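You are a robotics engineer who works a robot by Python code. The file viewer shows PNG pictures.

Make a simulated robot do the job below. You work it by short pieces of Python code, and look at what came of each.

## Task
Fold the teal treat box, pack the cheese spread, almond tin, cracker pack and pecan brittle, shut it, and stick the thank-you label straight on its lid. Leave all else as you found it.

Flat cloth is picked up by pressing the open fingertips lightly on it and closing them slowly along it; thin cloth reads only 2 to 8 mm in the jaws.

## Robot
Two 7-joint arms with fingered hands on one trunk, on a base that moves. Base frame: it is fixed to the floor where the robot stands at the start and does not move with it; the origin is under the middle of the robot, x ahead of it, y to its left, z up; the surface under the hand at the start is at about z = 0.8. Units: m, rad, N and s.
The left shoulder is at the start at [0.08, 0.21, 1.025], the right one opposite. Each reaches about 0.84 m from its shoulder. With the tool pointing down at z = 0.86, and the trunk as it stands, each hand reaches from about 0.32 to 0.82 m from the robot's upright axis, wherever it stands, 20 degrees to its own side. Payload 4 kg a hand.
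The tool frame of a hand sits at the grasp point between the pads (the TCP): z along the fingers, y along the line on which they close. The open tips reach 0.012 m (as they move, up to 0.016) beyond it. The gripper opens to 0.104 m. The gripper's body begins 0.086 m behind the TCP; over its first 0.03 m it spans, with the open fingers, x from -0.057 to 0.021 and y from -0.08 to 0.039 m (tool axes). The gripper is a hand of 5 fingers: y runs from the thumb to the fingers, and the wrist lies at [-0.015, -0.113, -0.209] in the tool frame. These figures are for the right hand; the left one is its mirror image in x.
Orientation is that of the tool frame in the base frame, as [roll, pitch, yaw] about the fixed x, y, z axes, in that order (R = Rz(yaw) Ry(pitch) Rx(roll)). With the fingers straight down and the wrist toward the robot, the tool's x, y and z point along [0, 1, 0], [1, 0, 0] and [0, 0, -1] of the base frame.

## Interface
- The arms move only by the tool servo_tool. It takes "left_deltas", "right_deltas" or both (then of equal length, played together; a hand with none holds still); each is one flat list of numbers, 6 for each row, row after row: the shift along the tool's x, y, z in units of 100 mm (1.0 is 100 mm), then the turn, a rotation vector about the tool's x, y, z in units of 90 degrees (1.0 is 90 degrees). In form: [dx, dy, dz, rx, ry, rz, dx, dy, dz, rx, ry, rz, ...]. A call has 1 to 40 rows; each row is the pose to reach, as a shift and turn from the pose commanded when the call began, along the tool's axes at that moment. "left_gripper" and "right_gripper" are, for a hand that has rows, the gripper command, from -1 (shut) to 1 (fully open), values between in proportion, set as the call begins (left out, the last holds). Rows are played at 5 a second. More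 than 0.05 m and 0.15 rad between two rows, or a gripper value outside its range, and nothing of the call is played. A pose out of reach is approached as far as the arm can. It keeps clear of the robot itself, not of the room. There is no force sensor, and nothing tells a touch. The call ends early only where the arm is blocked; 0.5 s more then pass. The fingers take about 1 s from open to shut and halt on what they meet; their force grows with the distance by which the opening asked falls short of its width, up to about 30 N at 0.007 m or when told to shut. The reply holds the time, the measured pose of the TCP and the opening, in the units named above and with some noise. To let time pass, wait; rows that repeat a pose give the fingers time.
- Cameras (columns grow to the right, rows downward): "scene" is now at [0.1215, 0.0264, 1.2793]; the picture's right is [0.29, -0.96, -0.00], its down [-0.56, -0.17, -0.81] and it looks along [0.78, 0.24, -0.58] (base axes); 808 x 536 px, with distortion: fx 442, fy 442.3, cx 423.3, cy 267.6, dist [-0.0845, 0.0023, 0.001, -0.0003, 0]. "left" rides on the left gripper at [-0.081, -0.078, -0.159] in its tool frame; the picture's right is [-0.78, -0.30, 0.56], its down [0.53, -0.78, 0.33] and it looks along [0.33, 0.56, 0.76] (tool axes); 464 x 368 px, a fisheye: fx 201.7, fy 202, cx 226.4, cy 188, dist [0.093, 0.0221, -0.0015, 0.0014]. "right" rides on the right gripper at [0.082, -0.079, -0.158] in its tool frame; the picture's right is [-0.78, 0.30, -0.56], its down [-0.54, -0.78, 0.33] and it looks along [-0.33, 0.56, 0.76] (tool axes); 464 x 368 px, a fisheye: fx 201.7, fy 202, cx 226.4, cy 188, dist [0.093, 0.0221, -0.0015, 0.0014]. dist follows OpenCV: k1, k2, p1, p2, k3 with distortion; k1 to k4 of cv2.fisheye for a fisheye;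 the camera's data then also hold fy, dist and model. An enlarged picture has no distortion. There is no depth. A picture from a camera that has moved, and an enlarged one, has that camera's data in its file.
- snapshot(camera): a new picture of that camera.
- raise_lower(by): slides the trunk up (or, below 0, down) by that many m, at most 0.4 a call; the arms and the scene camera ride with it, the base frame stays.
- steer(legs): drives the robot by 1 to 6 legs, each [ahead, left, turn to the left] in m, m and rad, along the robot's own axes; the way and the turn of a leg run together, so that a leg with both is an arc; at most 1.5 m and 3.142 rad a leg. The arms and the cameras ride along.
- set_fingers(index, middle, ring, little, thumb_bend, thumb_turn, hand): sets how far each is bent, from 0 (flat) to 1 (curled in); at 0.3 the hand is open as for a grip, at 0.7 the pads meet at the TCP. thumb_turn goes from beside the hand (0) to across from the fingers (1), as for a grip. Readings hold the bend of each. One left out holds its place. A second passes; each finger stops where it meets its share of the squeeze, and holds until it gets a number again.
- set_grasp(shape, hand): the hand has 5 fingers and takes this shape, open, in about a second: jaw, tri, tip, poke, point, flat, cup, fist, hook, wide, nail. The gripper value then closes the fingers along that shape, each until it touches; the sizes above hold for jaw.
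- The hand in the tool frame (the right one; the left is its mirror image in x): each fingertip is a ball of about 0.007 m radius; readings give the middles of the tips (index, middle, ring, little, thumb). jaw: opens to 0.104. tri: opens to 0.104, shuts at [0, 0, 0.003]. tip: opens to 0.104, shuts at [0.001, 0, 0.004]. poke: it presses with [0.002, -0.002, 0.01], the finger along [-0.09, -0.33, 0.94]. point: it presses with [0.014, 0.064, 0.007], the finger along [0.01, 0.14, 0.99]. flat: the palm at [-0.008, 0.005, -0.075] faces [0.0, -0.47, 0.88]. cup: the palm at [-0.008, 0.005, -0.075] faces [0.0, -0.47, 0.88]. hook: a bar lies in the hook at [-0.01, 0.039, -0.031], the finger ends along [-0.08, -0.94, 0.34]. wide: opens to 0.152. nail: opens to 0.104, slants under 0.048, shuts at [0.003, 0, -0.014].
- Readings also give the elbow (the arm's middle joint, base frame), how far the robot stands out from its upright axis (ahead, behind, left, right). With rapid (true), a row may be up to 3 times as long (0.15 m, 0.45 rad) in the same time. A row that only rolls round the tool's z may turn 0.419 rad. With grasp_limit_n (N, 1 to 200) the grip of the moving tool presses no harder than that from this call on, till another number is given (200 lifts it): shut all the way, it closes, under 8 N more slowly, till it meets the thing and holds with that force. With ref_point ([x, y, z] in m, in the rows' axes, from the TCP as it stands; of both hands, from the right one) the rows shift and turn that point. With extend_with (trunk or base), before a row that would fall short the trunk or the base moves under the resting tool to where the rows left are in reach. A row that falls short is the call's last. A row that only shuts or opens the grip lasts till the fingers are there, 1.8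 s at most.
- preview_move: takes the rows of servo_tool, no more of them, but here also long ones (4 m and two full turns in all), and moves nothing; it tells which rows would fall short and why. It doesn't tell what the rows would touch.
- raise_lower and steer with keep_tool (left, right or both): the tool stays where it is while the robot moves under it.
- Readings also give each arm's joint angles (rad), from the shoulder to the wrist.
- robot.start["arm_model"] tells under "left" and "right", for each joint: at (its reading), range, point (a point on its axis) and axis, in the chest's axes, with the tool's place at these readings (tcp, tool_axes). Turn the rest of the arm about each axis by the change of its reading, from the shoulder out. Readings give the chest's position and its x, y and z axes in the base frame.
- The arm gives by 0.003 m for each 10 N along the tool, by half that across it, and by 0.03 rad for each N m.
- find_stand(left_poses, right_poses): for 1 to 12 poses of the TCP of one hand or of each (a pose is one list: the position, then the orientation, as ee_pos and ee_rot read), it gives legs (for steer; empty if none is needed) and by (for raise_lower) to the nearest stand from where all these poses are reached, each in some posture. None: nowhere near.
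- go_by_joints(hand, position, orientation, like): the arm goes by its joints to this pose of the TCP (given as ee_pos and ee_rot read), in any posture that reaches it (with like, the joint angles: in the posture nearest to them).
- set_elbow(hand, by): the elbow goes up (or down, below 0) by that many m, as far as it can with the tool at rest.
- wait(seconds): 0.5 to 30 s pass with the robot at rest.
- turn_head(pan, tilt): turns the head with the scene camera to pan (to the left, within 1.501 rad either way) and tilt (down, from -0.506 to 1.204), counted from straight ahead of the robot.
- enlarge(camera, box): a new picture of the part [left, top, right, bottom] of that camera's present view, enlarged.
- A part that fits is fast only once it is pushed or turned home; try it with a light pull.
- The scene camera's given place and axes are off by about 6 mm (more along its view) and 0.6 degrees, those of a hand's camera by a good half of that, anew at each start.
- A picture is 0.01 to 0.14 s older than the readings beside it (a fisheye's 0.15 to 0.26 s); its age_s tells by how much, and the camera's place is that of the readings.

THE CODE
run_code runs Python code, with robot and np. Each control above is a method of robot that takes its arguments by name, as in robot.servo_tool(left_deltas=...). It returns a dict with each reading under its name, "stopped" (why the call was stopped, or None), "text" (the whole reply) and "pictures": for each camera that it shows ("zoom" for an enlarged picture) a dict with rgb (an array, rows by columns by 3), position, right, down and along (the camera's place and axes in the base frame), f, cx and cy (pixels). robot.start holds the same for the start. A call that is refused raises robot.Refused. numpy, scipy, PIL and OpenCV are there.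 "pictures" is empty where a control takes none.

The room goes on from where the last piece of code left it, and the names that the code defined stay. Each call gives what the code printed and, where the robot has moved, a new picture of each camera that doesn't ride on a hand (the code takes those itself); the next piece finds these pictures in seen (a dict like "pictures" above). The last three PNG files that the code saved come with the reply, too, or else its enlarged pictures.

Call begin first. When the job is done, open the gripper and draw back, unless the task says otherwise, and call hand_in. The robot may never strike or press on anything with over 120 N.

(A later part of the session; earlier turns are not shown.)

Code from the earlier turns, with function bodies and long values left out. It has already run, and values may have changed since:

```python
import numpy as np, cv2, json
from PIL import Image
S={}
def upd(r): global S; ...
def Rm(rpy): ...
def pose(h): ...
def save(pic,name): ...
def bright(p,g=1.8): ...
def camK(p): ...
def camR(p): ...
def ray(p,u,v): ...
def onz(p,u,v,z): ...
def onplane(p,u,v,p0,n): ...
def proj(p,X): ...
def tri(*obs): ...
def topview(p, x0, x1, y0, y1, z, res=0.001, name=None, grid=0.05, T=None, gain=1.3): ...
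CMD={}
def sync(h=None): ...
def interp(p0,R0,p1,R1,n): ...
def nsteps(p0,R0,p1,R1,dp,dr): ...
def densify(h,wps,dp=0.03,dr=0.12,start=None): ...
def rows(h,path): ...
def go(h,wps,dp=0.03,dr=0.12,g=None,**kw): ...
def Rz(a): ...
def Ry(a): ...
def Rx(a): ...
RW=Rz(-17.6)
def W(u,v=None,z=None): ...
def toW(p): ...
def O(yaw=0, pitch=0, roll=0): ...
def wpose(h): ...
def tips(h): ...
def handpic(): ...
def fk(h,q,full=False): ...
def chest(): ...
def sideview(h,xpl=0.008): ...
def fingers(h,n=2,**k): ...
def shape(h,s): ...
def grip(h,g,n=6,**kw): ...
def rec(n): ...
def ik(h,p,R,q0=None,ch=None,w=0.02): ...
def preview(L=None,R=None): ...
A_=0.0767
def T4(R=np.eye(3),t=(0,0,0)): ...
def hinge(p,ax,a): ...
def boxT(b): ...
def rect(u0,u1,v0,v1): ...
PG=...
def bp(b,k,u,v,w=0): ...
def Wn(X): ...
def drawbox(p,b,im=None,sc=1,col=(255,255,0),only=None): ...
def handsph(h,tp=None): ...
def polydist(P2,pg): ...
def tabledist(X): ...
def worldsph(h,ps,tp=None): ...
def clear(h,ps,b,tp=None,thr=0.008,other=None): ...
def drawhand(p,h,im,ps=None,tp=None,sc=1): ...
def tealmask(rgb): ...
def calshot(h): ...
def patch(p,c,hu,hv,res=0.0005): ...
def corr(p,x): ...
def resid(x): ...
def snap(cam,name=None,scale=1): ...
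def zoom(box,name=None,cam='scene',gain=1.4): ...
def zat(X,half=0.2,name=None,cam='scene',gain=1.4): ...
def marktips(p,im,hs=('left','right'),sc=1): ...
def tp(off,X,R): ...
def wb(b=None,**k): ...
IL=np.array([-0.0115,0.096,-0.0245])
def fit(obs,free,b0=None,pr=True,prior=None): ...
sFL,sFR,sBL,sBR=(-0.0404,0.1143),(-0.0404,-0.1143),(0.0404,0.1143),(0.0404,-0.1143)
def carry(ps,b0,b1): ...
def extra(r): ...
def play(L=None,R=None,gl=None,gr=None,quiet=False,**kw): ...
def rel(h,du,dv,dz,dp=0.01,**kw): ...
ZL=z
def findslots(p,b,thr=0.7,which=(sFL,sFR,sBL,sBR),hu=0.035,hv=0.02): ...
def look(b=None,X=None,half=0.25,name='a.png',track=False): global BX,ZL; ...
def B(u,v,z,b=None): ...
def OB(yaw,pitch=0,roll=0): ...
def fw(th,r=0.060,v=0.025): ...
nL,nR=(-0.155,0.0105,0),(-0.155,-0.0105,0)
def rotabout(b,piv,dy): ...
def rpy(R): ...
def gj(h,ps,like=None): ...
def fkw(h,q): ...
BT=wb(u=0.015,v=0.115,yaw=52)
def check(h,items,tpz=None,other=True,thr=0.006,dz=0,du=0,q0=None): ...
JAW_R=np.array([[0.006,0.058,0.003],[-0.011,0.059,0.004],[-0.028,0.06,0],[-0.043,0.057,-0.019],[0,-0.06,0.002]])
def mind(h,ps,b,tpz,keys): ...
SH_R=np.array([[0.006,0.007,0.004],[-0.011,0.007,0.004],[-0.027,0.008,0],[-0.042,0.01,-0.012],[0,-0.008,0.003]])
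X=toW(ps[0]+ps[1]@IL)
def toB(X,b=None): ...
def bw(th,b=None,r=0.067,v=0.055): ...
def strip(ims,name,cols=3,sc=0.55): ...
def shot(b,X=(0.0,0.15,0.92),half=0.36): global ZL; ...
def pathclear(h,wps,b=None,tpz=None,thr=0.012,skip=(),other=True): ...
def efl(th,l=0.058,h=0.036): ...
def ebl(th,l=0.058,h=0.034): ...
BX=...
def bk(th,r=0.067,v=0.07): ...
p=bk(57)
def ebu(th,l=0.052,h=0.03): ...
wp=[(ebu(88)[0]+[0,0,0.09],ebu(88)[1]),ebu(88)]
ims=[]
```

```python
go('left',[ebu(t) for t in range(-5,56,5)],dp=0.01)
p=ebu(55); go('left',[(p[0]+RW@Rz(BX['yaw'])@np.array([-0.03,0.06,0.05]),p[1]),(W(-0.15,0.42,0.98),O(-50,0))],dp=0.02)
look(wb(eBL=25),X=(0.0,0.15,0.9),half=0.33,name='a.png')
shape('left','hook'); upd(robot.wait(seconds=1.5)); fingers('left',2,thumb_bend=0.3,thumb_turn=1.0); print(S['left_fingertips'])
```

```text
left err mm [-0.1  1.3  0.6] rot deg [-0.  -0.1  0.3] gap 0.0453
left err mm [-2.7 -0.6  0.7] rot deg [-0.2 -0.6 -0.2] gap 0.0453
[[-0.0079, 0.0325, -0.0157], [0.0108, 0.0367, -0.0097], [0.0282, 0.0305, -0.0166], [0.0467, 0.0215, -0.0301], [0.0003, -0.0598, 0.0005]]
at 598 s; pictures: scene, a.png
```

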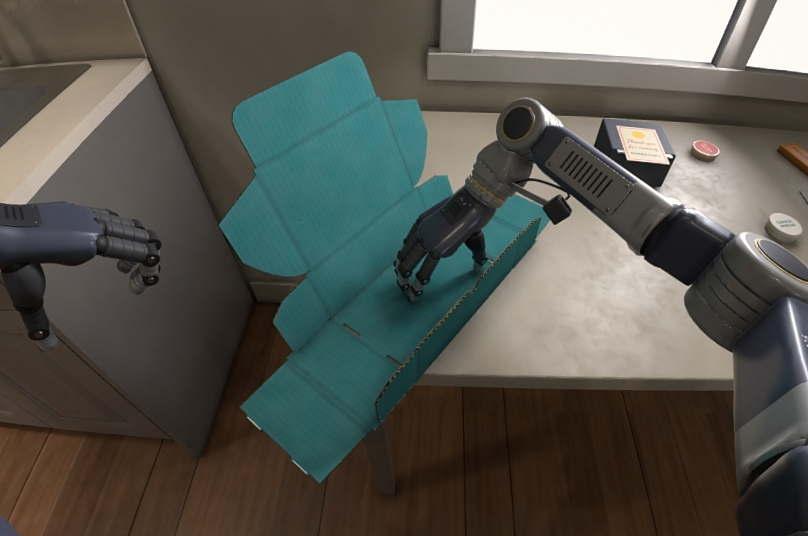

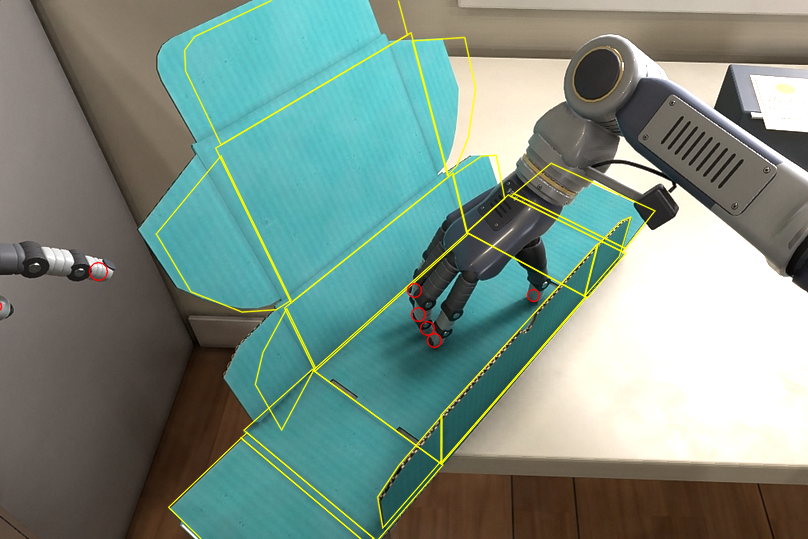

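```python
BX.update(B=66,eBL=2,lid=-1)
rel('right',0,0,0.02,dp=0.005); rel('right',0,0,0.10,dp=0.02); upd(robot.wait(seconds=0.5)); sync('right')
go('right',[(W(B(-0.06,-0.01,0.94)),OB(20))])
fingers('right',3,index=0.3,middle=0.3,ring=0.3,little=0.3,thumb_bend=1.0,thumb_turn=0.0)
look(X=(0.0,0.12,0.87),half=0.28,name='a.png',track=True)
Rh=OB(3,6); wp=[tp(JAW_R[1],B(0.009,0.05,0.92),Rh),tp(JAW_R[1],B(0.009,0.05,0.824),Rh)]; print(pathclear('right',wp))
go('right',wp,dp=0.02); upd(robot.wait(seconds=0.5)); t=toB(tips('right'))[1]; print(t)
rel('right',0,0,0.7985-t[2],dp=0.004); print(toB(tips('right')))
wp=[(W(-0.06,0.42,0.95),O(-75,-20)),(bk(55)[0]+RW@np.array([-0.01,0.05,0]),bk(55)[1]),bk(55)]
print(pathclear('left',wp)); go('left',wp,dp=0.02); ims=[]
go('left',[bk(t) for t in range(58,123,2)],dp=0.01); upd(robot.wait(seconds=1)); ims.append(shot(wb(B=118,lid=0)))
strip(ims,'b.png',cols=1,sc=1)
```

```text
right err mm [ 0.  -0.8 -1.9] rot deg [-0.1 -0.1 -0.1] gap 0.0955
right err mm [-0.4  0.7  0.6] rot deg [-0.  -0.1  0. ] gap 0.102
right err mm [ 1.8 -1.3 -2. ] rot deg [ 0.3 -0.  -0.3] gap 0.102
1 slots
{'t-F': (11, 11)}
right err mm [ 0.3  0.8 -0.8] rot deg [ 0.   0.1 -0.1] gap 0.0485
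[0.0092 0.0514 0.8242]
right err mm [ 3.7 -0.1  9.3] rot deg [ 1.9 -1.8 -0. ] gap 0.0485
[[ 0.0112  0.0631  0.8111]
 [ 0.009   0.0471  0.8119]
 [ 0.0134  0.0299  0.8143]
 [ 0.0128  0.0144  0.8345]
 [-0.0049  0.0958  0.8645]]
{'m-wL': (8, 9), 'i-wL': (9, 10)}
left err mm [-0.5  1.5  0.9] rot deg [ 0.1 -0.3  0.1] gap 0.0794
left err mm [1.4 2.6 3.2] rot deg [-0.7 -0.3  0.6] gap 0.0785
at 626 s; pictures: scene, a.png, b.png
```

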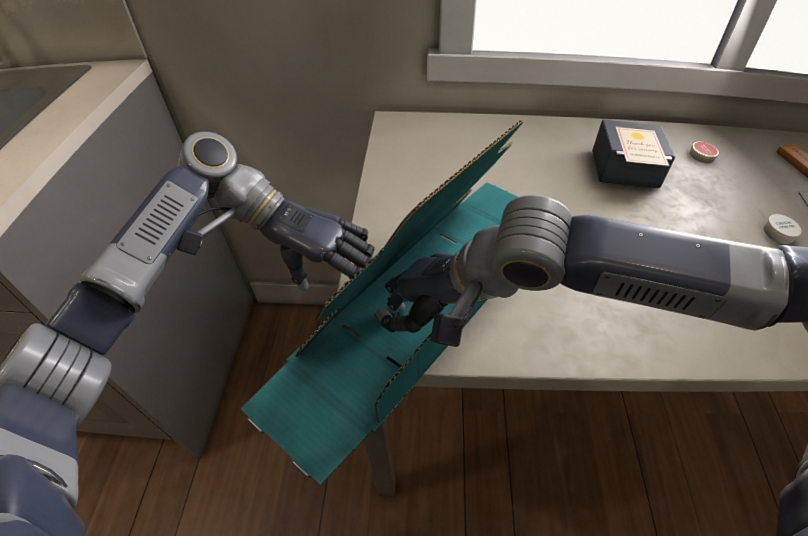

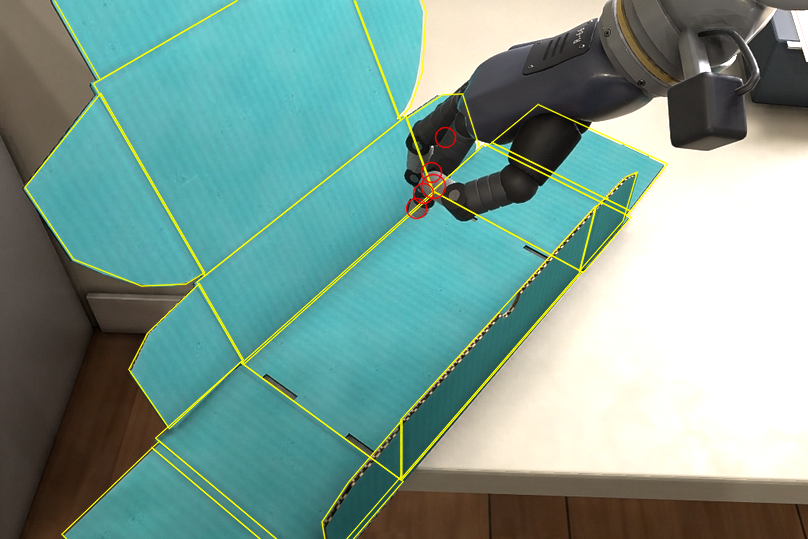

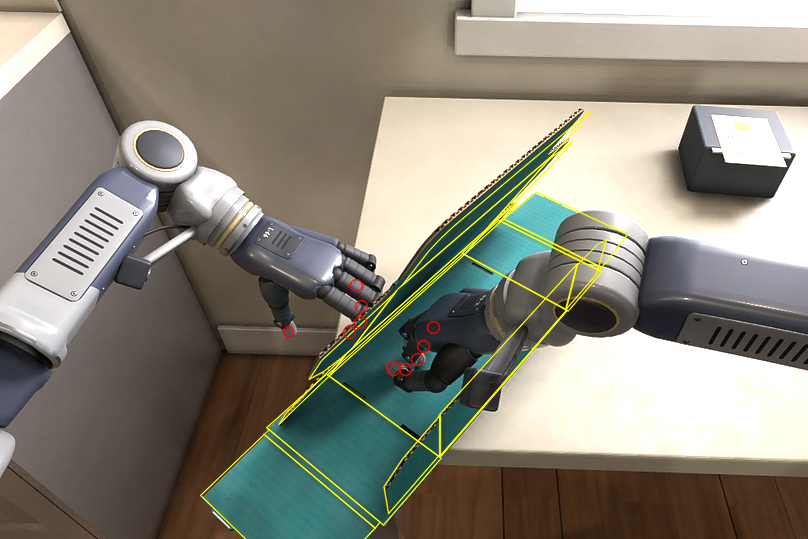

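```python
ims=[]
go('left',[bk(t) for t in (124,126)],dp=0.01); upd(robot.wait(seconds=2)); ims.append(shot(wb(B=120,lid=0)))
go('left',[bk(t) for t in np.arange(125,84,-0.7)]+[bk(t) for t in range(82,69,-3)],dp=0.01); upd(robot.wait(seconds=1)); ims.append(shot(wb(B=89,lid=0)))
strip(ims,'a.png',cols=2,sc=0.8)
```

```text
left err mm [-0.5  2.6  2.1] rot deg [-0.5 -0.1  0.6] gap 0.0789
left err mm [-1.   1.8  1.2] rot deg [-0.  -0.5  0.2] gap 0.0789
at 644 s; pictures: scene, a.png
```

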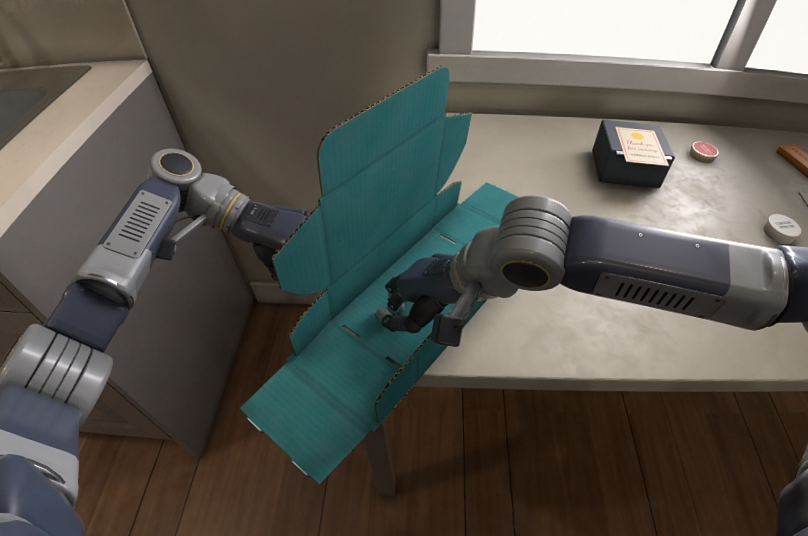

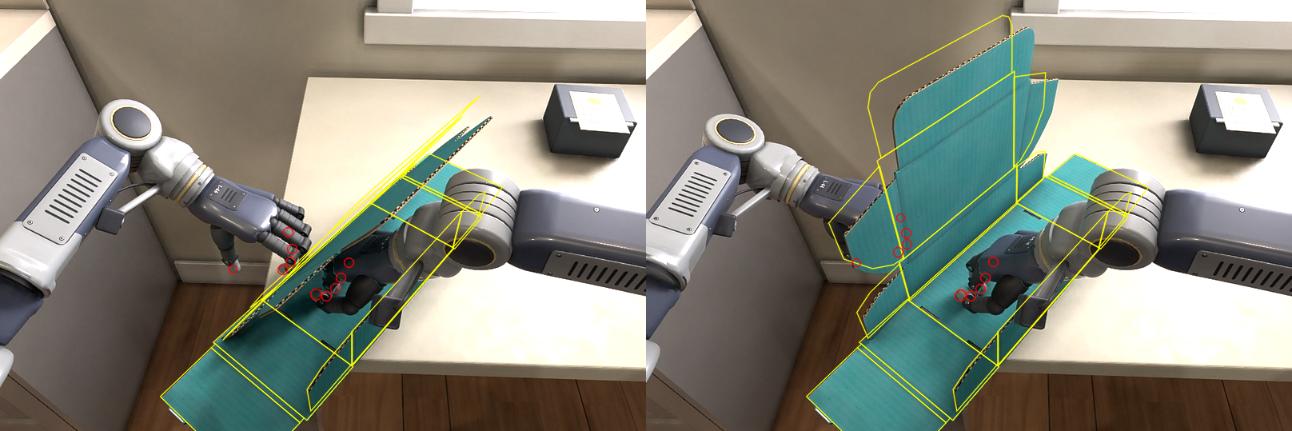

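```python
BX=fit([(ZL,'lid',(0.304,0.11),((895-646)/0.8,168/0.8)),(ZL,'wR',(0.273,-0.179),((1058-646)/0.8,80/0.8)),(ZL,'wL',(0.273,0.179),((849-646)/0.8,226/0.8))],['B'],wb(B=97,lid=0))
p=bk(70); go('left',[(p[0]+RW@np.array([-0.02,0.08,0]),p[1]),(W(-0.12,0.42,0.97),O(-55,0))],dp=0.02)
fingers('left',2,index=0,middle=1,ring=1,little=1); fingers('left',2,thumb_bend=1,thumb_turn=1)
for yaw,u in [(65,-0.02),(70,-0.025),(75,-0.03),(80,-0.03)]:
    print(yaw,u,{k:v for k,v in clear('right',(W(B(u,-0.03,0.813)),OB(yaw)),BX,JAW_R,0.025).items() if 'base' not in k and 'table' not in k and '-sR' not in k},ik('right',W(B(u,-0.03,0.813)),OB(yaw))[0].round(1))
```

```text
{'B': 95.1366} res [-1.  4.  1. -2. -7.  9.]
left err mm [-1.  -0.  -1.4] rot deg [ 0.1 -0.6  0.4] gap 0.0789
65 -0.02 {'t-F': 17, 'l-B': 21, 'l-lid': 23} [ 0.3  1.2 -1.1  0.9  1.7 -1.6 -1.4]
70 -0.025 {'t-F': 17} [ 0.3  1.2 -1.1  0.9  1.7 -1.7 -1.5]
75 -0.03 {'t-F': 17} [ 0.2  1.2 -1.1  0.9  1.7 -1.7 -1.6]
80 -0.03 {'t-F': 21} [ 0.2  1.3 -1.1  0.8  1.7 -1.8 -1.7]
at 653 s; pictures: scene
```

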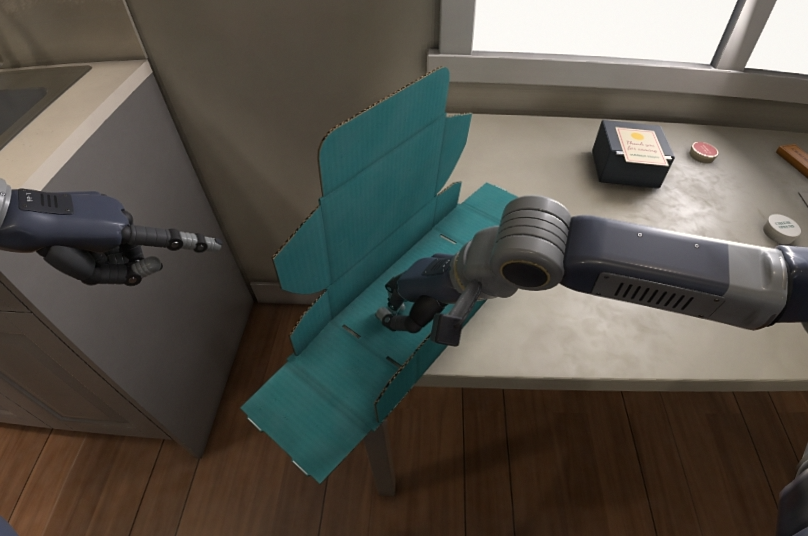

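```python
rel('right',0,0,0.022,dp=0.005); rel('right',0,0,0.10,dp=0.02); upd(robot.wait(seconds=0.5)); sync('right')
go('right',[(W(B(-0.07,-0.03,0.94)),OB(30))]); shape('right','jaw'); upd(robot.wait(seconds=1.2))
wp=[(W(B(-0.04,-0.035,0.93)),OB(68)),(W(B(-0.02,-0.035,0.9)),OB(68)),(W(B(-0.02,-0.035,0.822)),OB(68))]; print(pathclear('right',wp,skip=('base','table')))
go('right',wp,dp=0.02); upd(robot.wait(seconds=0.5)); rel('right',0,0,0.803-pose('right')[0][2],dp=0.004)
ims=[shot(BX,B(0.03,0.1,0.88),0.25)]
def ebl(th,l=0.05,h=None,Bw=92):
    h=np.interp(th,[0,80],[0.04,0.03]) if h is None else h
    return tp(IL,bp(wb(eBL=th,B=Bw),'eBL',A_+h,0.1165+l,-0.012),OB(np.interp(th,[0,50,80],[-140,-122,-100]),-10))
p0=ebl(-20); wp=[(p0[0]+RW@Rz(BX['yaw'])@np.array([0.02,0.04,0.02]),p0[1]),p0]
print(pathclear('left',wp)); go('left',wp,dp=0.02)
go('left',[ebl(t) for t in range(-15,77,3)],dp=0.01); ims.append(shot(wb(eBL=75,B=90),B(0.03,0.1,0.88),0.25))
go('left',[ebl(t) for t in range(72,29,-3)],dp=0.01); rel('left',*(Rz(BX['yaw'])@np.array([0.02,0.07,0.01])),dp=0.015); ims.append(shot(wb(eBL=50,B=90),B(0.03,0.1,0.88),0.25))
strip(ims,'a.png',cols=2,sc=0.8); Image.fromarray(bright(ZL,1.4)).save('b.png')
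```

```text
right err mm [ 1.5 -1.  -2.4] rot deg [ 0.1 -0.1 -0.1] gap 0.0486
right err mm [ 1.7 -1.8 -1.7] rot deg [ 0.2 -0.1  0. ] gap 0.0484
right err mm [-3.   1.3  2.1] rot deg [-0.2 -0.   0.4] gap 0.0488
{}
right err mm [-1.6  0.3 -3.4] rot deg [-0.2 -0.  -0.2] gap 0.0953
right err mm [0.2 0.  6.7] rot deg [ 1.   0.3 -0.3] gap 0.0945
{}
left err mm [-2.2  1.5 -0.7] rot deg [ 0.1 -0.1 -0.2] gap 0.0462
left err mm [2.1 5.5 2.6] rot deg [-1.  -0.6  1.6] gap 0.0458
left err mm [-0.3 -0.1  0.7] rot deg [-0.  -0.1  0.3] gap 0.0457
left err mm [-1.2  0.9  0.4] rot deg [-0.  -0.2  0.3] gap 0.0457
at 685 s; pictures: scene, a.png, b.png
```

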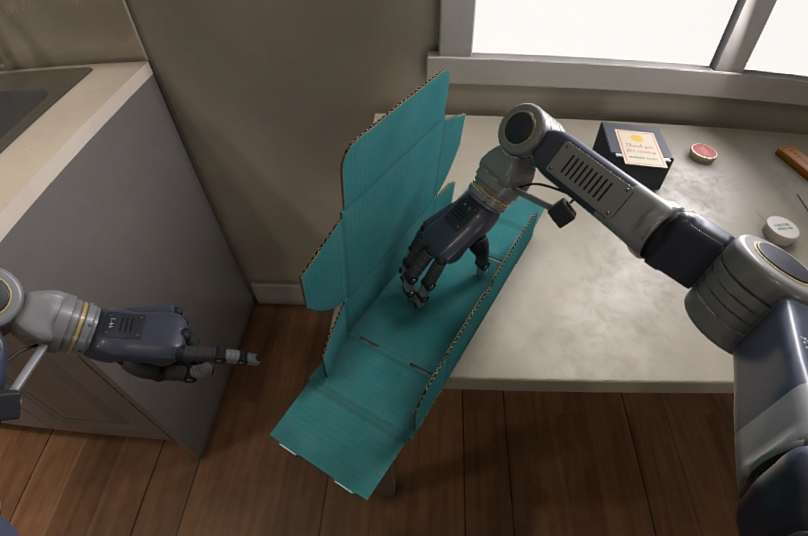

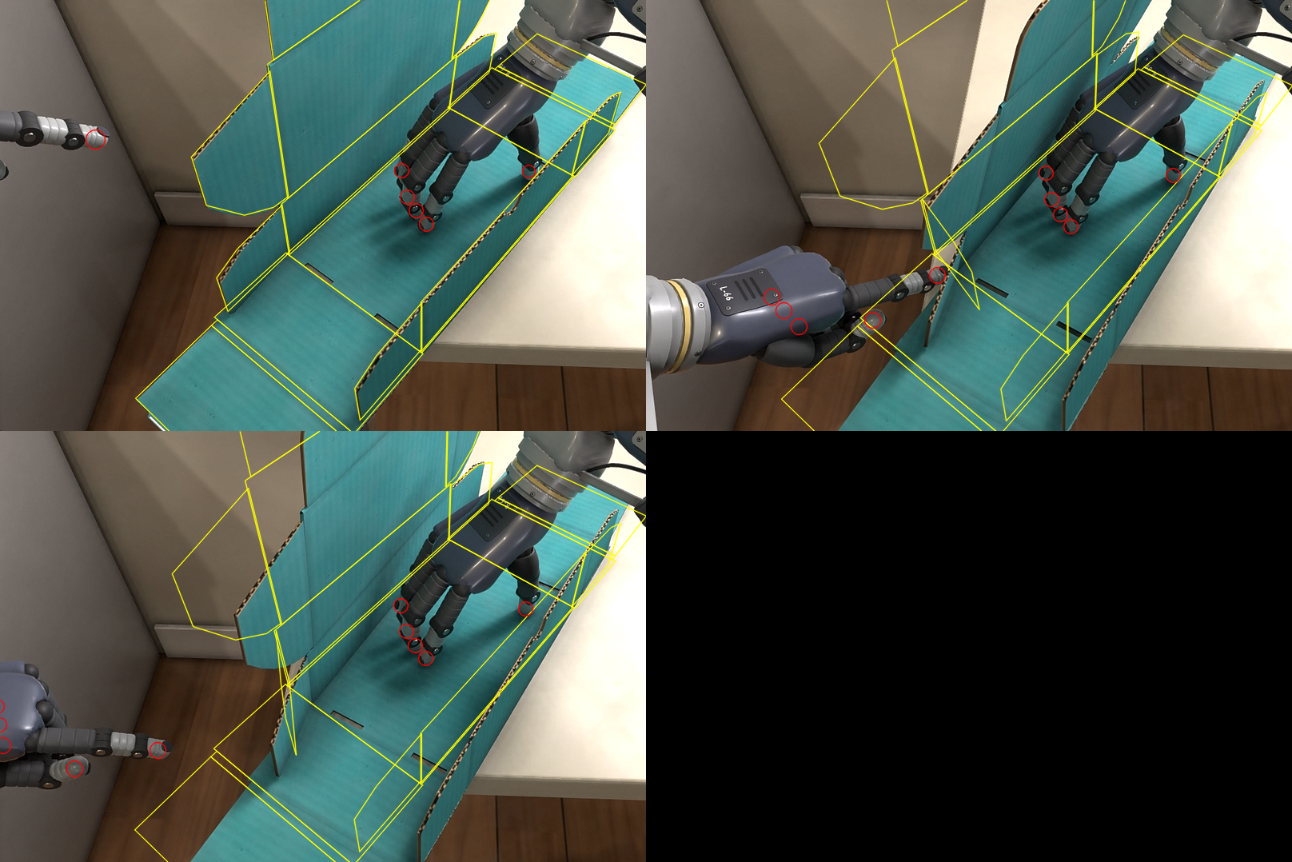

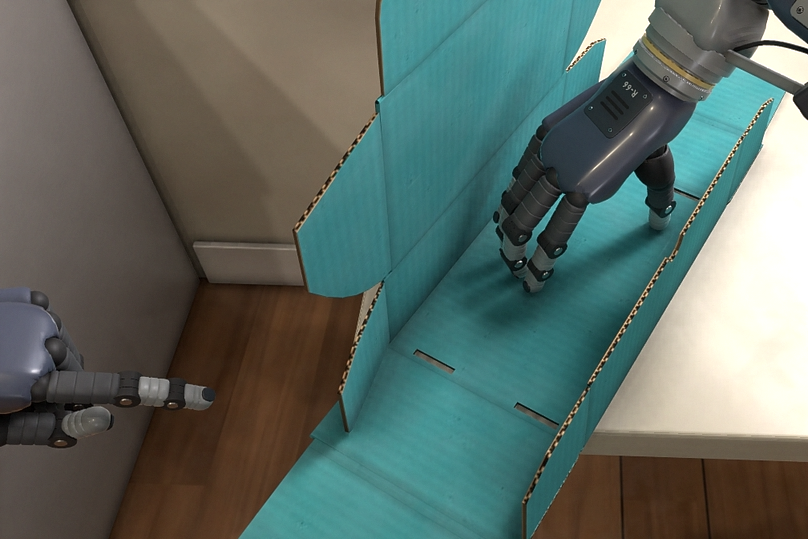

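```python
BX=fit([(ZL,'base',sBL,(435,361)),(ZL,'base',sFL,(536,414)),(ZL,'lid',(0.304,0.11),(380,99)),(ZL,'wL',(0.273,0.179),(296,231)),(ZL,'eBL',(0.08,0.19),(347,431)),(ZL,'sL',(0.078,0.2),(311,435)),(ZL,'eFR',(-0.137,-0.19,0),(772,99)),(ZL,'eBR',(0.137,-0.19),(605,39)),(ZL,'eFL',(-0.137,0.19,0),(523,501))],['u','v','yaw','B','lid','eBL','F','wL'],wb(yaw=62,eBL=20))
look(X=B(0.0,0.05,0.88),half=0.33); print(toB(tips('right')))
```

```text
{'u': 0.0098, 'v': 0.0924, 'yaw': 60.0858, 'B': 92.7871, 'lid': 3.7869, 'eBL': 13.315, 'F': 90.7545, 'wL': 0.792} res [ 0. -1.  1.  0. -1.  3. -0.  0. -0.  1. -1. -1.  1. -2.  1. -2. -0. -0.]
[[ 0.0136  0.0299  0.81  ]
 [ 0.0296  0.0223  0.8097]
 [ 0.0436  0.0143  0.8135]
 [ 0.0552  0.0043  0.8323]
 [-0.0379 -0.0707  0.8087]]
at 688 s; pictures: a.png
```

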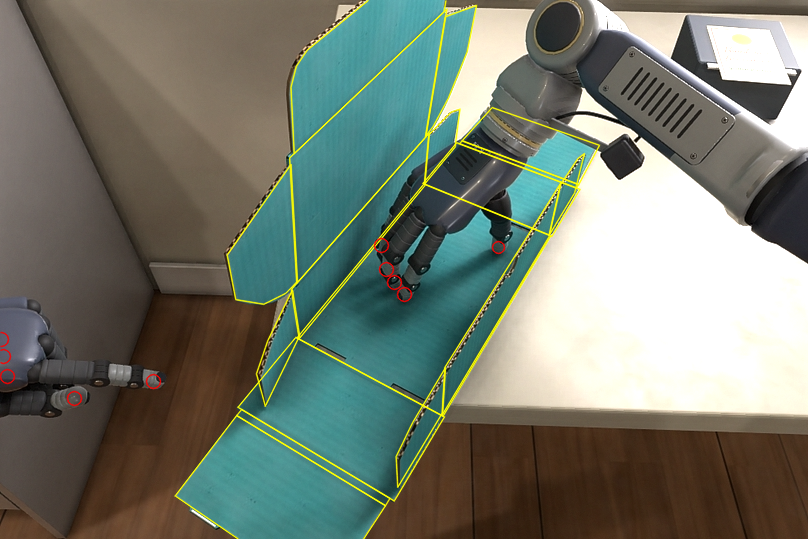

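```python
def bo(th,r=0.068,v=0.085):
    return tp(IL,bp(wb(B=th),'B',A_+r,v,0.0135),OB(-50,12))
wp=[(W(-0.17,0.33,0.98),O(-20,10)),(bo(115)[0]+[0,0,0.05],bo(115)[1]),bo(110)]
print(pathclear('left',wp)); print(preview(L=densify('left',wp+[bo(85)])))
go('left',wp,dp=0.02); ims=[]
go('left',[bo(t) for t in np.arange(108,84.9,-1)],dp=0.01); upd(robot.wait(seconds=0.5)); ims.append(shot(wb(B=86,lid=3),B(0.03,0.05,0.92),0.3))
go('left',[bo(t) for t in np.arange(86,110,2)],dp=0.01); go('left',[wp[1],wp[0],(W(-0.12,0.42,0.97),O(-55,0))],dp=0.02); ims.append(shot(wb(B=86,lid=3),B(0.03,0.05,0.92),0.3))
strip(ims,'a.png',cols=2,sc=0.8); Image.fromarray(bright(ZL,1.4)).save('b.png')
```

```text
{'t-wL': (-6, 19), 'i-wL': (-10, 20), 'palm-wL': (-14, 24), 'i-lid': (-5, 22), 'm-wL': (-7, 21), 'r-wL': (-10, 23), 'l-wL': (-10, 24)}
every row is in reach
left fingertips at the last pose, as now bent (base frame): [[0.902, 0.384, 0.872], [0.812, 0.417, 0.926], [0.813, 0.433, 0.931], [0.814, 0.447, 0.935], [0.846, 0.391, 0.893]]
left err mm [ 6.9  6.4 14.5] rot deg [-1.3 -5.2  2.9] gap 0.0539
left err mm [0.  0.8 1.2] rot deg [-0.3 -0.4  0.4] gap 0.049
left err mm [0.6 4.5 2.7] rot deg [-0.6 -1.2  1.6] gap 0.0521
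left err mm [-1.2  1.4  0.7] rot deg [-0.3 -0.   0.2] gap 0.0457
at 712 s; pictures: scene, a.png, b.png
```

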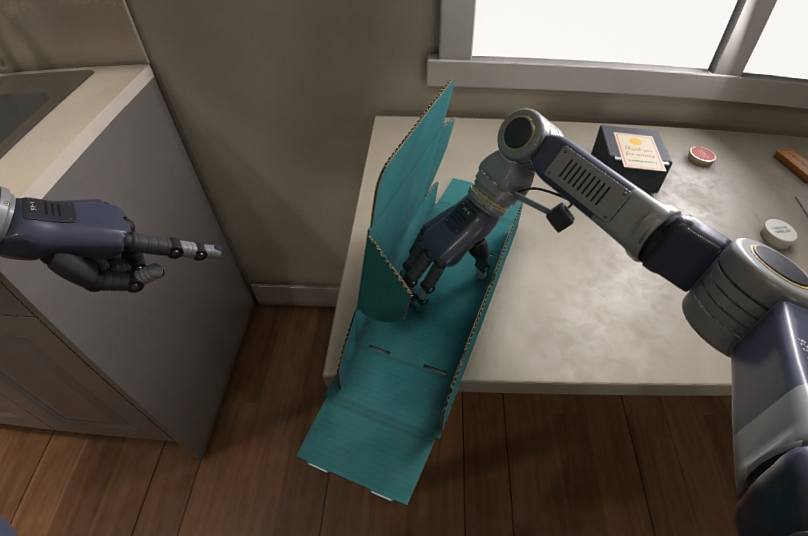

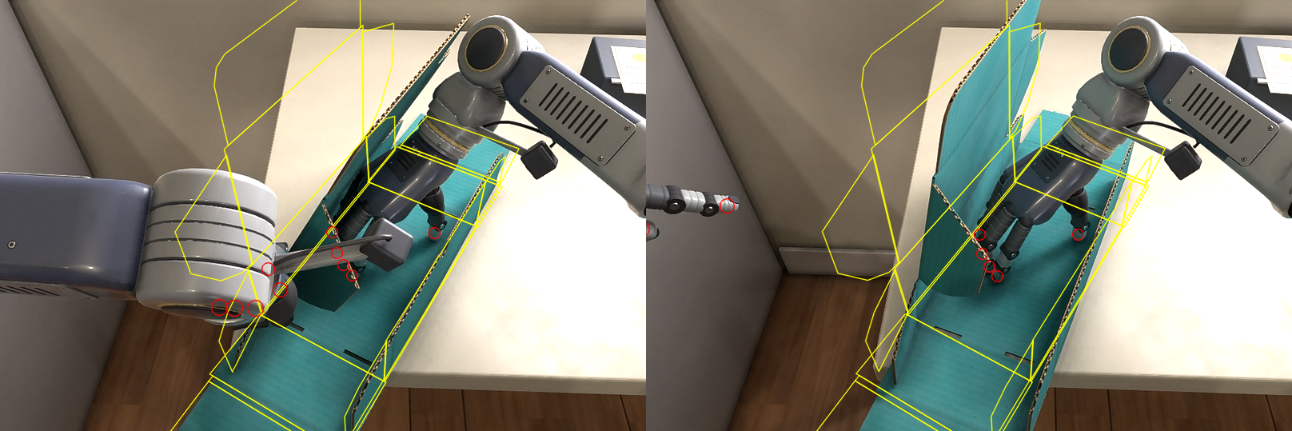

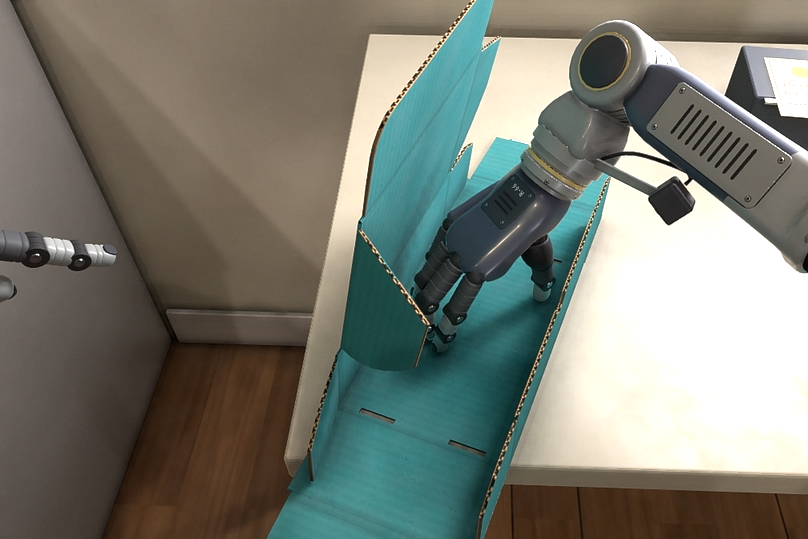

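```python
def safe(h,wps,b=None,skip=(),lim=2,tpz=None,**kw):
    c=pathclear(h,wps,b,tpz,skip=skip)
    if c: print('clear',c)
    bad={k:v for k,v in c.items() if v[0]<(lim if 'other' not in k else 8)}
    if bad: raise RuntimeError('collision %s'%bad)
    t=preview(**{('L' if h=='left' else 'R'):densify(h,wps,0.03,0.12)})
    if not t.startswith('every'): raise RuntimeError(t)
    kw.setdefault('dp',0.02); return go(h,wps,**kw)
BX=fit([(ZL,'base',sBL,(377,416)),(ZL,'base',sFL,(467,448)),(ZL,'lid',(0.304,0.11),(364,218)),(ZL,'wL',(0.273,0.179),(429,326)),(ZL,'wL',(0.22,0.179),(417,365)),(ZL,'eBL',(0.08,0.19),(312,481)),(ZL,'sL',(0.078,0.2),(288,489)),(ZL,'wR',(0.273,-0.179),(500,38)),(ZL,'eBR',(0.137,-0.19),(472,144)),(ZL,'bR',(0.071,-0.283),(496,137)),(ZL,'eFL',(-0.137,0.19,0),(481,512))],['u','v','yaw','B','lid','eBL','F','wL'],wb(yaw=70,wL=90))
look(X=B(0.0,0.05,0.88),half=0.36); print(toB(tips('right')))
```

```text
{'u': 0.0166, 'v': 0.0923, 'yaw': 69.0877, 'B': 96.4641, 'lid': 5.2468, 'eBL': 9.3307, 'F': 90.9747, 'wL': 65.0099} res [ 1. -2.  1. -2. -1.  5.  1. -1. -1.  2. -0.  1. -0. -1.  0. -2.  0. -2. -1. -1. -1.  3.]
[[ 0.017   0.0332  0.8106]
 [ 0.0315  0.0234  0.8095]
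 [ 0.0441  0.013   0.8141]
 [ 0.0522  0.0005  0.8315]
 [-0.0497 -0.0597  0.8099]]
at 714 s; pictures: a.png
```

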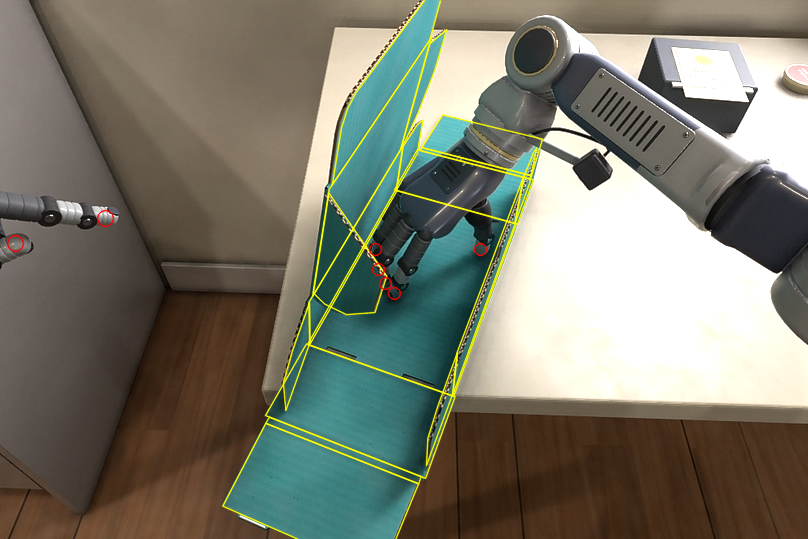

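```python
safe('left',[(W(-0.15,0.48,1.0),O(-50,0))])
rel('right',0,0,0.018,dp=0.005); safe('right',[(CMD['right'][0]+RW@Rz(BX['yaw'])@np.array([-0.008,0,0.10]),CMD['right'][1])],skip=('base','table'),lim=0); upd(robot.wait(seconds=0.5)); sync('right')
X=bp(BX,'F',-A_-0.045,-0.025)
safe('right',[(W(X+[0,0,0.09]),OB(0,0))],g=0.0); upd(robot.wait(seconds=0.5))
safe('right',[(W(X),OB(0,0))],dp=0.015)
grip('right',-1,n=8,grasp_limit_n=20); print(S['right_fingertips'])
BT=wb(u=0.0,v=0.105,yaw=2)
go('right',[carry(CMD['right'],BX,BT)],dp=0.006,dr=0.025); upd(robot.wait(seconds=3))
look(BT,X=(0.0,0.11,0.9),half=0.38)
```

```text
left err mm [-0.8  1.3 -0.8] rot deg [-0.1 -0.5 -0.1] gap 0.0462
right err mm [ 0.1  0.2 -0.7] rot deg [-0.1  0.  -0.1] gap 0.0993
clear {'t-F': (8, 0), 'l-B': (10, 0), 'l-lid': (-2, 6), 'palm-lid': (3, 6), 'r-lid': (3, 6), 'l-flap': (12, 6), 'palm-flap': (7, 6)}
Traceback (most recent call last):
  File "code70", line 3, in <module>
    rel('right',0,0,0.018,dp=0.005); safe('right',[(CMD['right'][0]+RW@Rz(BX['yaw'])@np.array([-0.008,0,0.10]),CMD['right'][1])],skip=('base','table'),lim=0); upd(robot.wait(seconds=0.5)); sync('right')
                                     ~~~~^^^^^^^^^^^^^^^^^^^^^^^^^^^^^^^^^^^^^^^^^^^^^^^^^^^^^^^^^^^^^^^^^^^^^^^^^^^^^^^^^^^^^^^^^^^^^^^^^^^^^^^^^^^^^^^^^^^^
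  File "code69", line 6, in safe
    if bad: raise RuntimeError('collision %s'%bad)
            ^^^^^^^^^^^^^^^^^^^^^^^^^^^^^^^^^^^^^^
RuntimeError: collision {'l-lid': (-2, 6)}
at 719 s; pictures: scene
```

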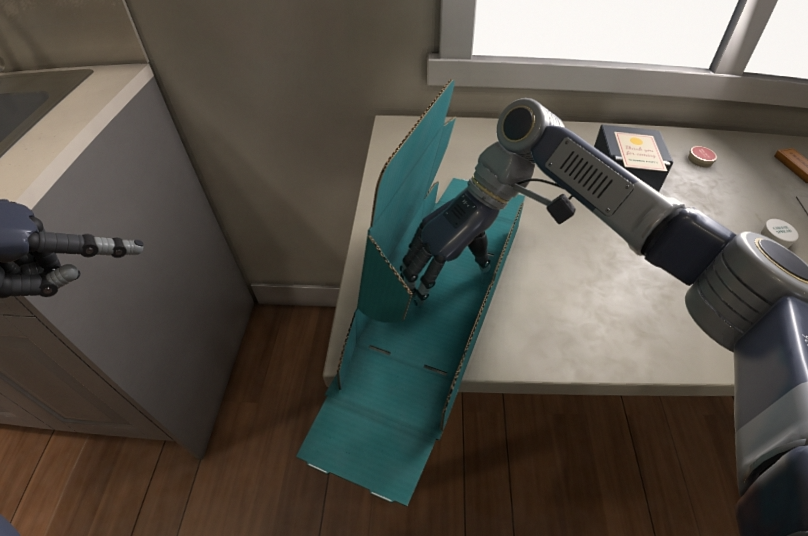

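```python
def relB(h,du,dv,dz):
    p,R=CMD[h]; return (p+RW@Rz(BX['yaw'])@np.array([du,dv,dz]),R)
grip('right',0.0,n=6)
safe('right',[relB('right',-0.018,0,0.04),relB('right',-0.025,0,0.085),relB('right',-0.06,0,0.11)],skip=('base','table'),lim=0); upd(robot.wait(seconds=0.5)); sync('right')
X=bp(BX,'F',-A_-0.045,-0.025)
safe('right',[(W(X+[0,0,0.09]),OB(0,0))]); upd(robot.wait(seconds=0.5))
safe('right',[(W(X),OB(0,0))],dp=0.015)
grip('right',-1,n=8,grasp_limit_n=20); print(S['right_fingertips'])
BT=wb(u=0.0,v=0.105,yaw=2)
go('right',[carry(CMD['right'],BX,BT)],dp=0.006,dr=0.025); upd(robot.wait(seconds=3))
look(BT,X=(0.0,0.11,0.9),half=0.38)
```

```text
clear {'t-F': (5, 2)}
right err mm [0.3 0.4 0.4] rot deg [-0.1 -0.  -0.3] gap 0.0514
right err mm [-0.4  1.9  1.2] rot deg [0.2 0.  0.1] gap 0.0514
right err mm [-1.1  1.3 -2.2] rot deg [0.2 0.  0.1] gap 0.0514
[[0.0094, 0.0064, 0.0041], [-0.0106, 0.0051, 0.0028], [-0.0273, 0.0036, 0.0003], [-0.0429, 0.0045, -0.0123], [0.0008, -0.0064, 0.0028]]
right err mm [-2.2 -0.3  1.2] rot deg [-0.2  0.2  0. ] gap 0.0001
at 746 s; pictures: scene, a.png
```

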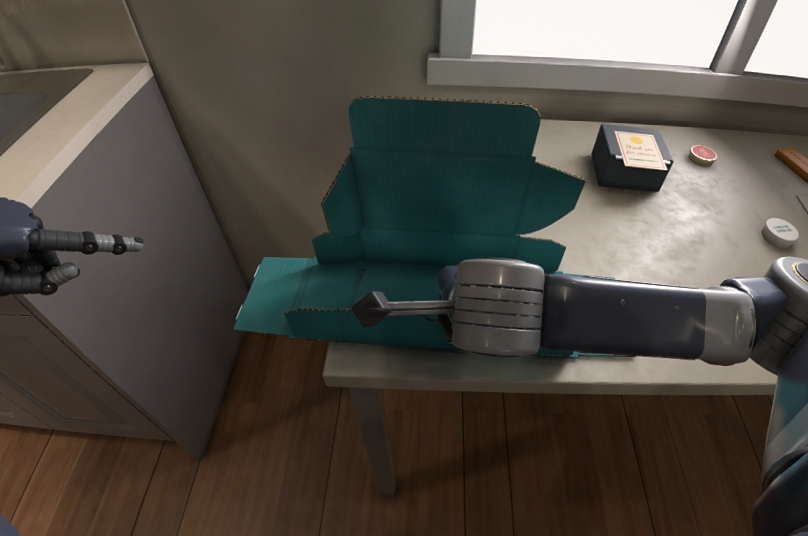

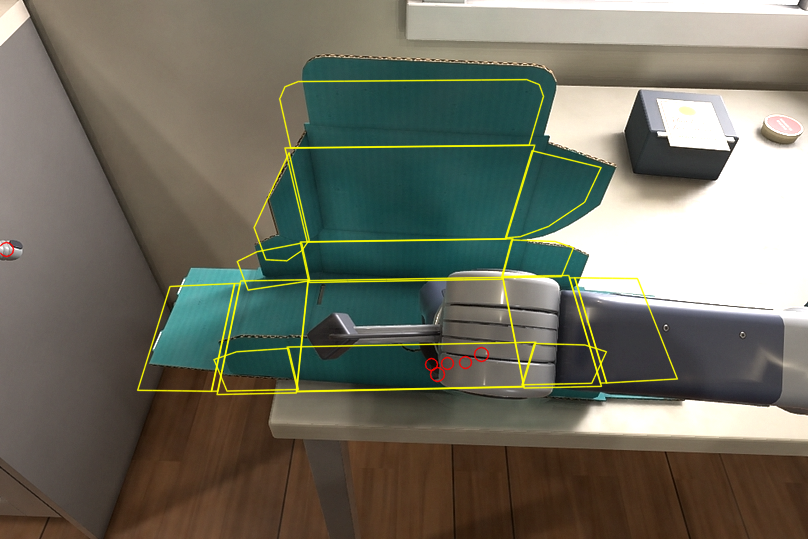

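```python
grip('right',-0.2,n=6); rel('right',0,0,0.10,dp=0.02); upd(robot.wait(seconds=0.5)); sync()
go('right',[(W(-0.10,-0.15,0.98),O(45))])
r=upd(robot.raise_lower(by=0.08)); upd(robot.wait(seconds=0.5)); sync(); upd(robot.turn_head(pan=0,tilt=0.9))
GAIN=1.8
def drawbox(p,b,im=None,sc=1,col=(255,255,0),only=None):
    im=np.ascontiguousarray(gam(p)) if im is None else im
    if sc!=1 and im.shape[1]==p['rgb'].shape[1]: im=cv2.resize(im,None,fx=sc,fy=sc,interpolation=cv2.INTER_CUBIC)
    T=boxT(b); ov=im.copy()
    for k,pg in PG.items():
        if only and k not in only: continue
        P=np.array([(T[k]@np.array([u,v,0.0015,1]))[:3] for u,v in pg+pg[:1]])
        P=np.vstack([np.linspace(P[i],P[i+1],6) for i in range(len(P)-1)])
        uv=(proj(p,Wn(P))+0.5)*sc-0.5
        cv2.polylines(ov,[np.clip(uv*16,-1e6,1e6).astype(np.int32)],False,col,1,cv2.LINE_AA,4)
    return cv2.addWeighted(ov,0.6,im,0.4,0)
def gam(p,g=0.62): return (255*np.clip(p['rgb']/255*1.15,0,1)**g).astype(np.uint8)
def raw(name='b.png',p=None): Image.fromarray(gam(p or ZL)).save(name)
BX=wb(u=0.003,v=0.095,yaw=-3,B=93,lid=3); look(X=(0.0,0.11,0.9),half=0.36,track=True); raw()
```

```text
right err mm [-1.1  0.7 -0.8] rot deg [-0.2  0.2  0. ] gap 0.041
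right err mm [ 3.2  0.2 -2.6] rot deg [ 0.2 -0.   0.2] gap 0.041
1 slots
at 756 s; pictures: scene, a.png, b.png
```

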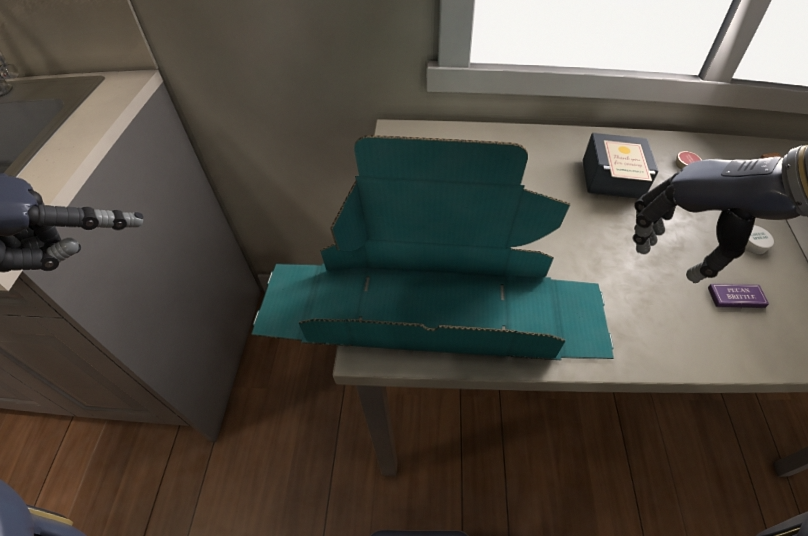

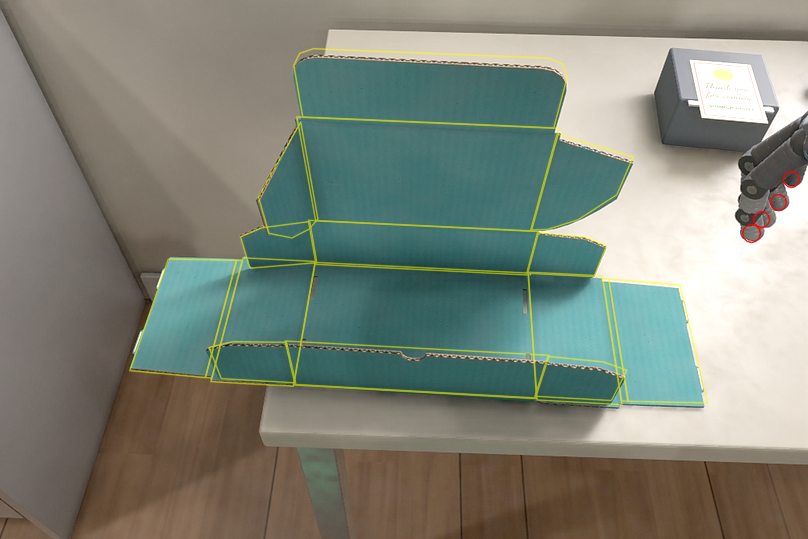

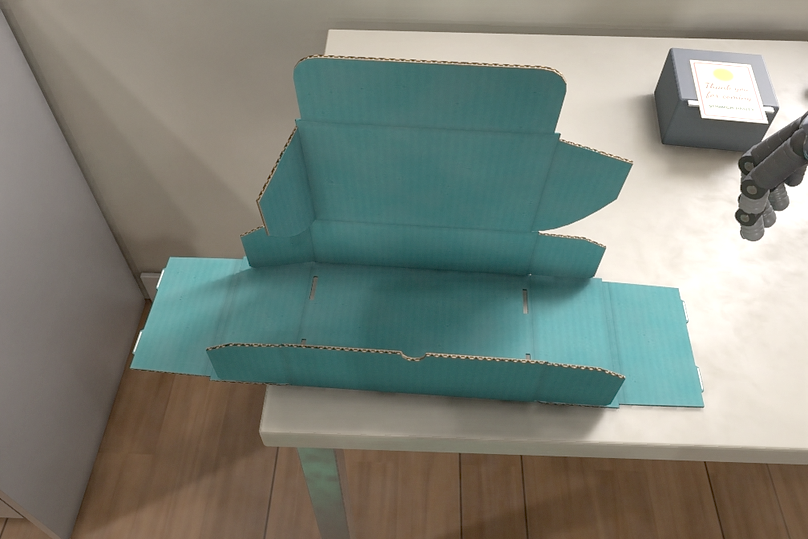

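```python
BX=fit([(ZL,'base',sBL,(314,288)),(ZL,'base',sBR,(525,301)),(ZL,'bL',(0.071,0.283),(169,258)),(ZL,'bL',(-0.071,0.283),(132,367)),(ZL,'bR',(0.071,-0.283),(679,288)),(ZL,'bR',(-0.071,-0.283),(704,406)),(ZL,'lid',(0.304,0.11,0),(296,121)),(ZL,'lid',(0.304,-0.11,0),(559,134)),(ZL,'wR',(0.273,-0.179,0),(632,162)),(ZL,'wL',(0.273,0.179,0),(258,202)),(ZL,'wL',(0.22,0.179,0),(267,235)),(ZL,'eBL',(0.137,0.19,0),(241,237)),(ZL,'eBR',(0.137,-0.19,0),(605,246)),(ZL,'eFL',(-0.137,0.19,0),(207,350)),(ZL,'eFR',(-0.137,-0.19,0),(625,377)),(ZL,'F',nL,(402,353)),(ZL,'F',nR,(425,355)),(ZL,'B',(0.155,-0.1175,0),(539,231))],['u','v','yaw','B','lid','eBL','F','wL'],BX)
def Rtool(y,z):
    y=np.array(y,float);z=np.array(z,float); y/=np.linalg.norm(y); z=z-y*(y@z); z/=np.linalg.norm(z); return RW@np.array([np.cross(y,z),y,z]).T
def onpanel(b,k,pt,ysign,zloc):
    T=boxT(b)[k]; return W(bp(b,k,*pt)),Rtool(ysign*T[:3,2],T[:3,:3]@np.array([zloc[0],zloc[1],0]))
def jaw(g,h='left'):
    s=(g+1)/2; t=SH_R*(1-s)+JAW_R*s; return t*([-1,1,1] if h=='left' else 1)
for al in (30,50,70,90):
    f=lambda b: onpanel(b,'wL',(0.255,0.157),-1,(-np.cos(np.radians(al)),-np.sin(np.radians(al))))
    print('alpha',al); check('left',[(w,f(b),b) for w,b in ((65,BX),(30,wb(wL=30,B=90,lid=2)),(-3,wb(wL=-3,B=86,lid=0)))],jaw(-0.3),None)
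```

```text
{'u': 0.0026, 'v': 0.0959, 'yaw': -3.7062, 'B': 92.4809, 'lid': 6.2471, 'eBL': 13.1068, 'F': 87.7101, 'wL': 66.06} res [-0. -0.  0. -0. -0. -2. -3.  0.  1. -1.  2.  0. -1. -1.  0. -0.  1. -0. -1.  0.  1.  1. -1.  0.  1. -0. -1. -0.  1.  0. -0.  0.  0. -0. -1. -0.]
alpha 30
65 ik 0.000 [ 0.3  0.7 -1.1  1.9 -0.3 -1.9  1.9] elb [-0.25  0.4   0.94] {}
30 ik 0.000 [ 0.6  0.8 -0.9  1.9  0.4 -1.5  1.2] elb [-0.27  0.45  0.95] {}
-3 ik 0.000 [ 0.6  1.  -0.8  1.4  1.1 -1.3  0.5] elb [-0.22  0.48  1.01] {}
alpha 50
65 ik 0.000 [ 0.5  0.3 -1.1  2.  -0.6 -1.4  2. ] elb [-0.36  0.38  0.89] {}
30 ik 0.000 [ 0.8  0.5 -0.9  1.9  0.5 -1.1  1.1] elb [-0.34  0.43  0.91] {}
-3 ik 0.000 [ 0.7  0.9 -0.8  1.3  1.4 -1.2  0.4] elb [-0.25  0.48  0.99] {}
alpha 70
65 ik 0.000 [ 1.4 -0.9 -1.1  2.   0.5 -0.2  0.1] elb [-0.48  0.09  1.  ] {}
30 ik 0.101 [ 1.8 -0.2 -1.6  1.9  0.8 -1.   0.5] elb [-0.43  0.27  0.88] {}
-3 ik 0.000 [ 0.7  0.9 -0.9  1.2  1.7 -1.1  0.3] elb [-0.27  0.48  0.97] {}
alpha 90
65 ik 0.000 [ 1.5 -0.9 -1.   1.8  1.8 -0.6 -1. ] elb [-0.46  0.08  1.01] {}
30 ik 0.060 [ 1.8 -0.  -1.7  1.7  1.3 -0.7  0.3] elb [-0.44  0.31  0.88] {}
-3 ik 0.341 [ 1.8 -0.1 -1.6  1.6  1.4 -1.3  0.5] elb [-0.43  0.3   0.88] {}
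at 756 s; pictures: none, as the robot has not moved
```

```python
def hold(h,u,v,yaw,press=0.803):
    grip(h,1.0,n=6)
    safe(h,[(W(B(u-0.01,v,0.93)),OB(yaw)),(W(B(u,v,0.88)),OB(yaw)),(W(B(u,v,0.823)),OB(yaw))],skip=('base','table','-sR','-sL'),quiet=True); upd(robot.wait(seconds=0.5)); sync(h)
    rel(h,0,0,press-pose(h)[0][2],dp=0.004)
def unhold(h):
    rel(h,0,0,0.02,dp=0.005,quiet=True); upd(robot.wait(seconds=0.5)); sync(h); safe(h,[relB(h,-0.005,0,0.05),relB(h,-0.015,0,0.10)],skip=('base','table','-sR','-sL'),lim=0,quiet=True)
hold('right',-0.02,-0.04,80)
shape('left','jaw'); upd(robot.wait(seconds=1)); grip('left',-0.2)
al=35
f=lambda b: onpanel(b,'wL',(0.252,0.155),-1,(-np.cos(np.radians(al)),-np.sin(np.radians(al))))
def back(ps,d): return (ps[0]-ps[1][:,2]*d,ps[1])
safe('left',[(W(-0.06,0.33,1.12),back(f(BX),0.08)[1]),back(f(BX),0.08),f(BX)]); print(S['left_joint angles'])
look(X=(0.03,0.2,0.98),half=0.25); Image.fromarray(drawbox(snap('left'),BX,sc=2)).save('b.png')
```

```text
right err mm [1.8 2.9 9.5] rot deg [ 1.3 -0.9 -0.1] gap 0.0949
left err mm [ 1.1 -0.7 -0.3] rot deg [ 0.3 -0.1 -0.2] gap 0.0409
[0.497, 1.372, -1.738, 1.957, 0.36, -1.773, 2.745]
at 786 s; pictures: scene, a.png, b.png
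```

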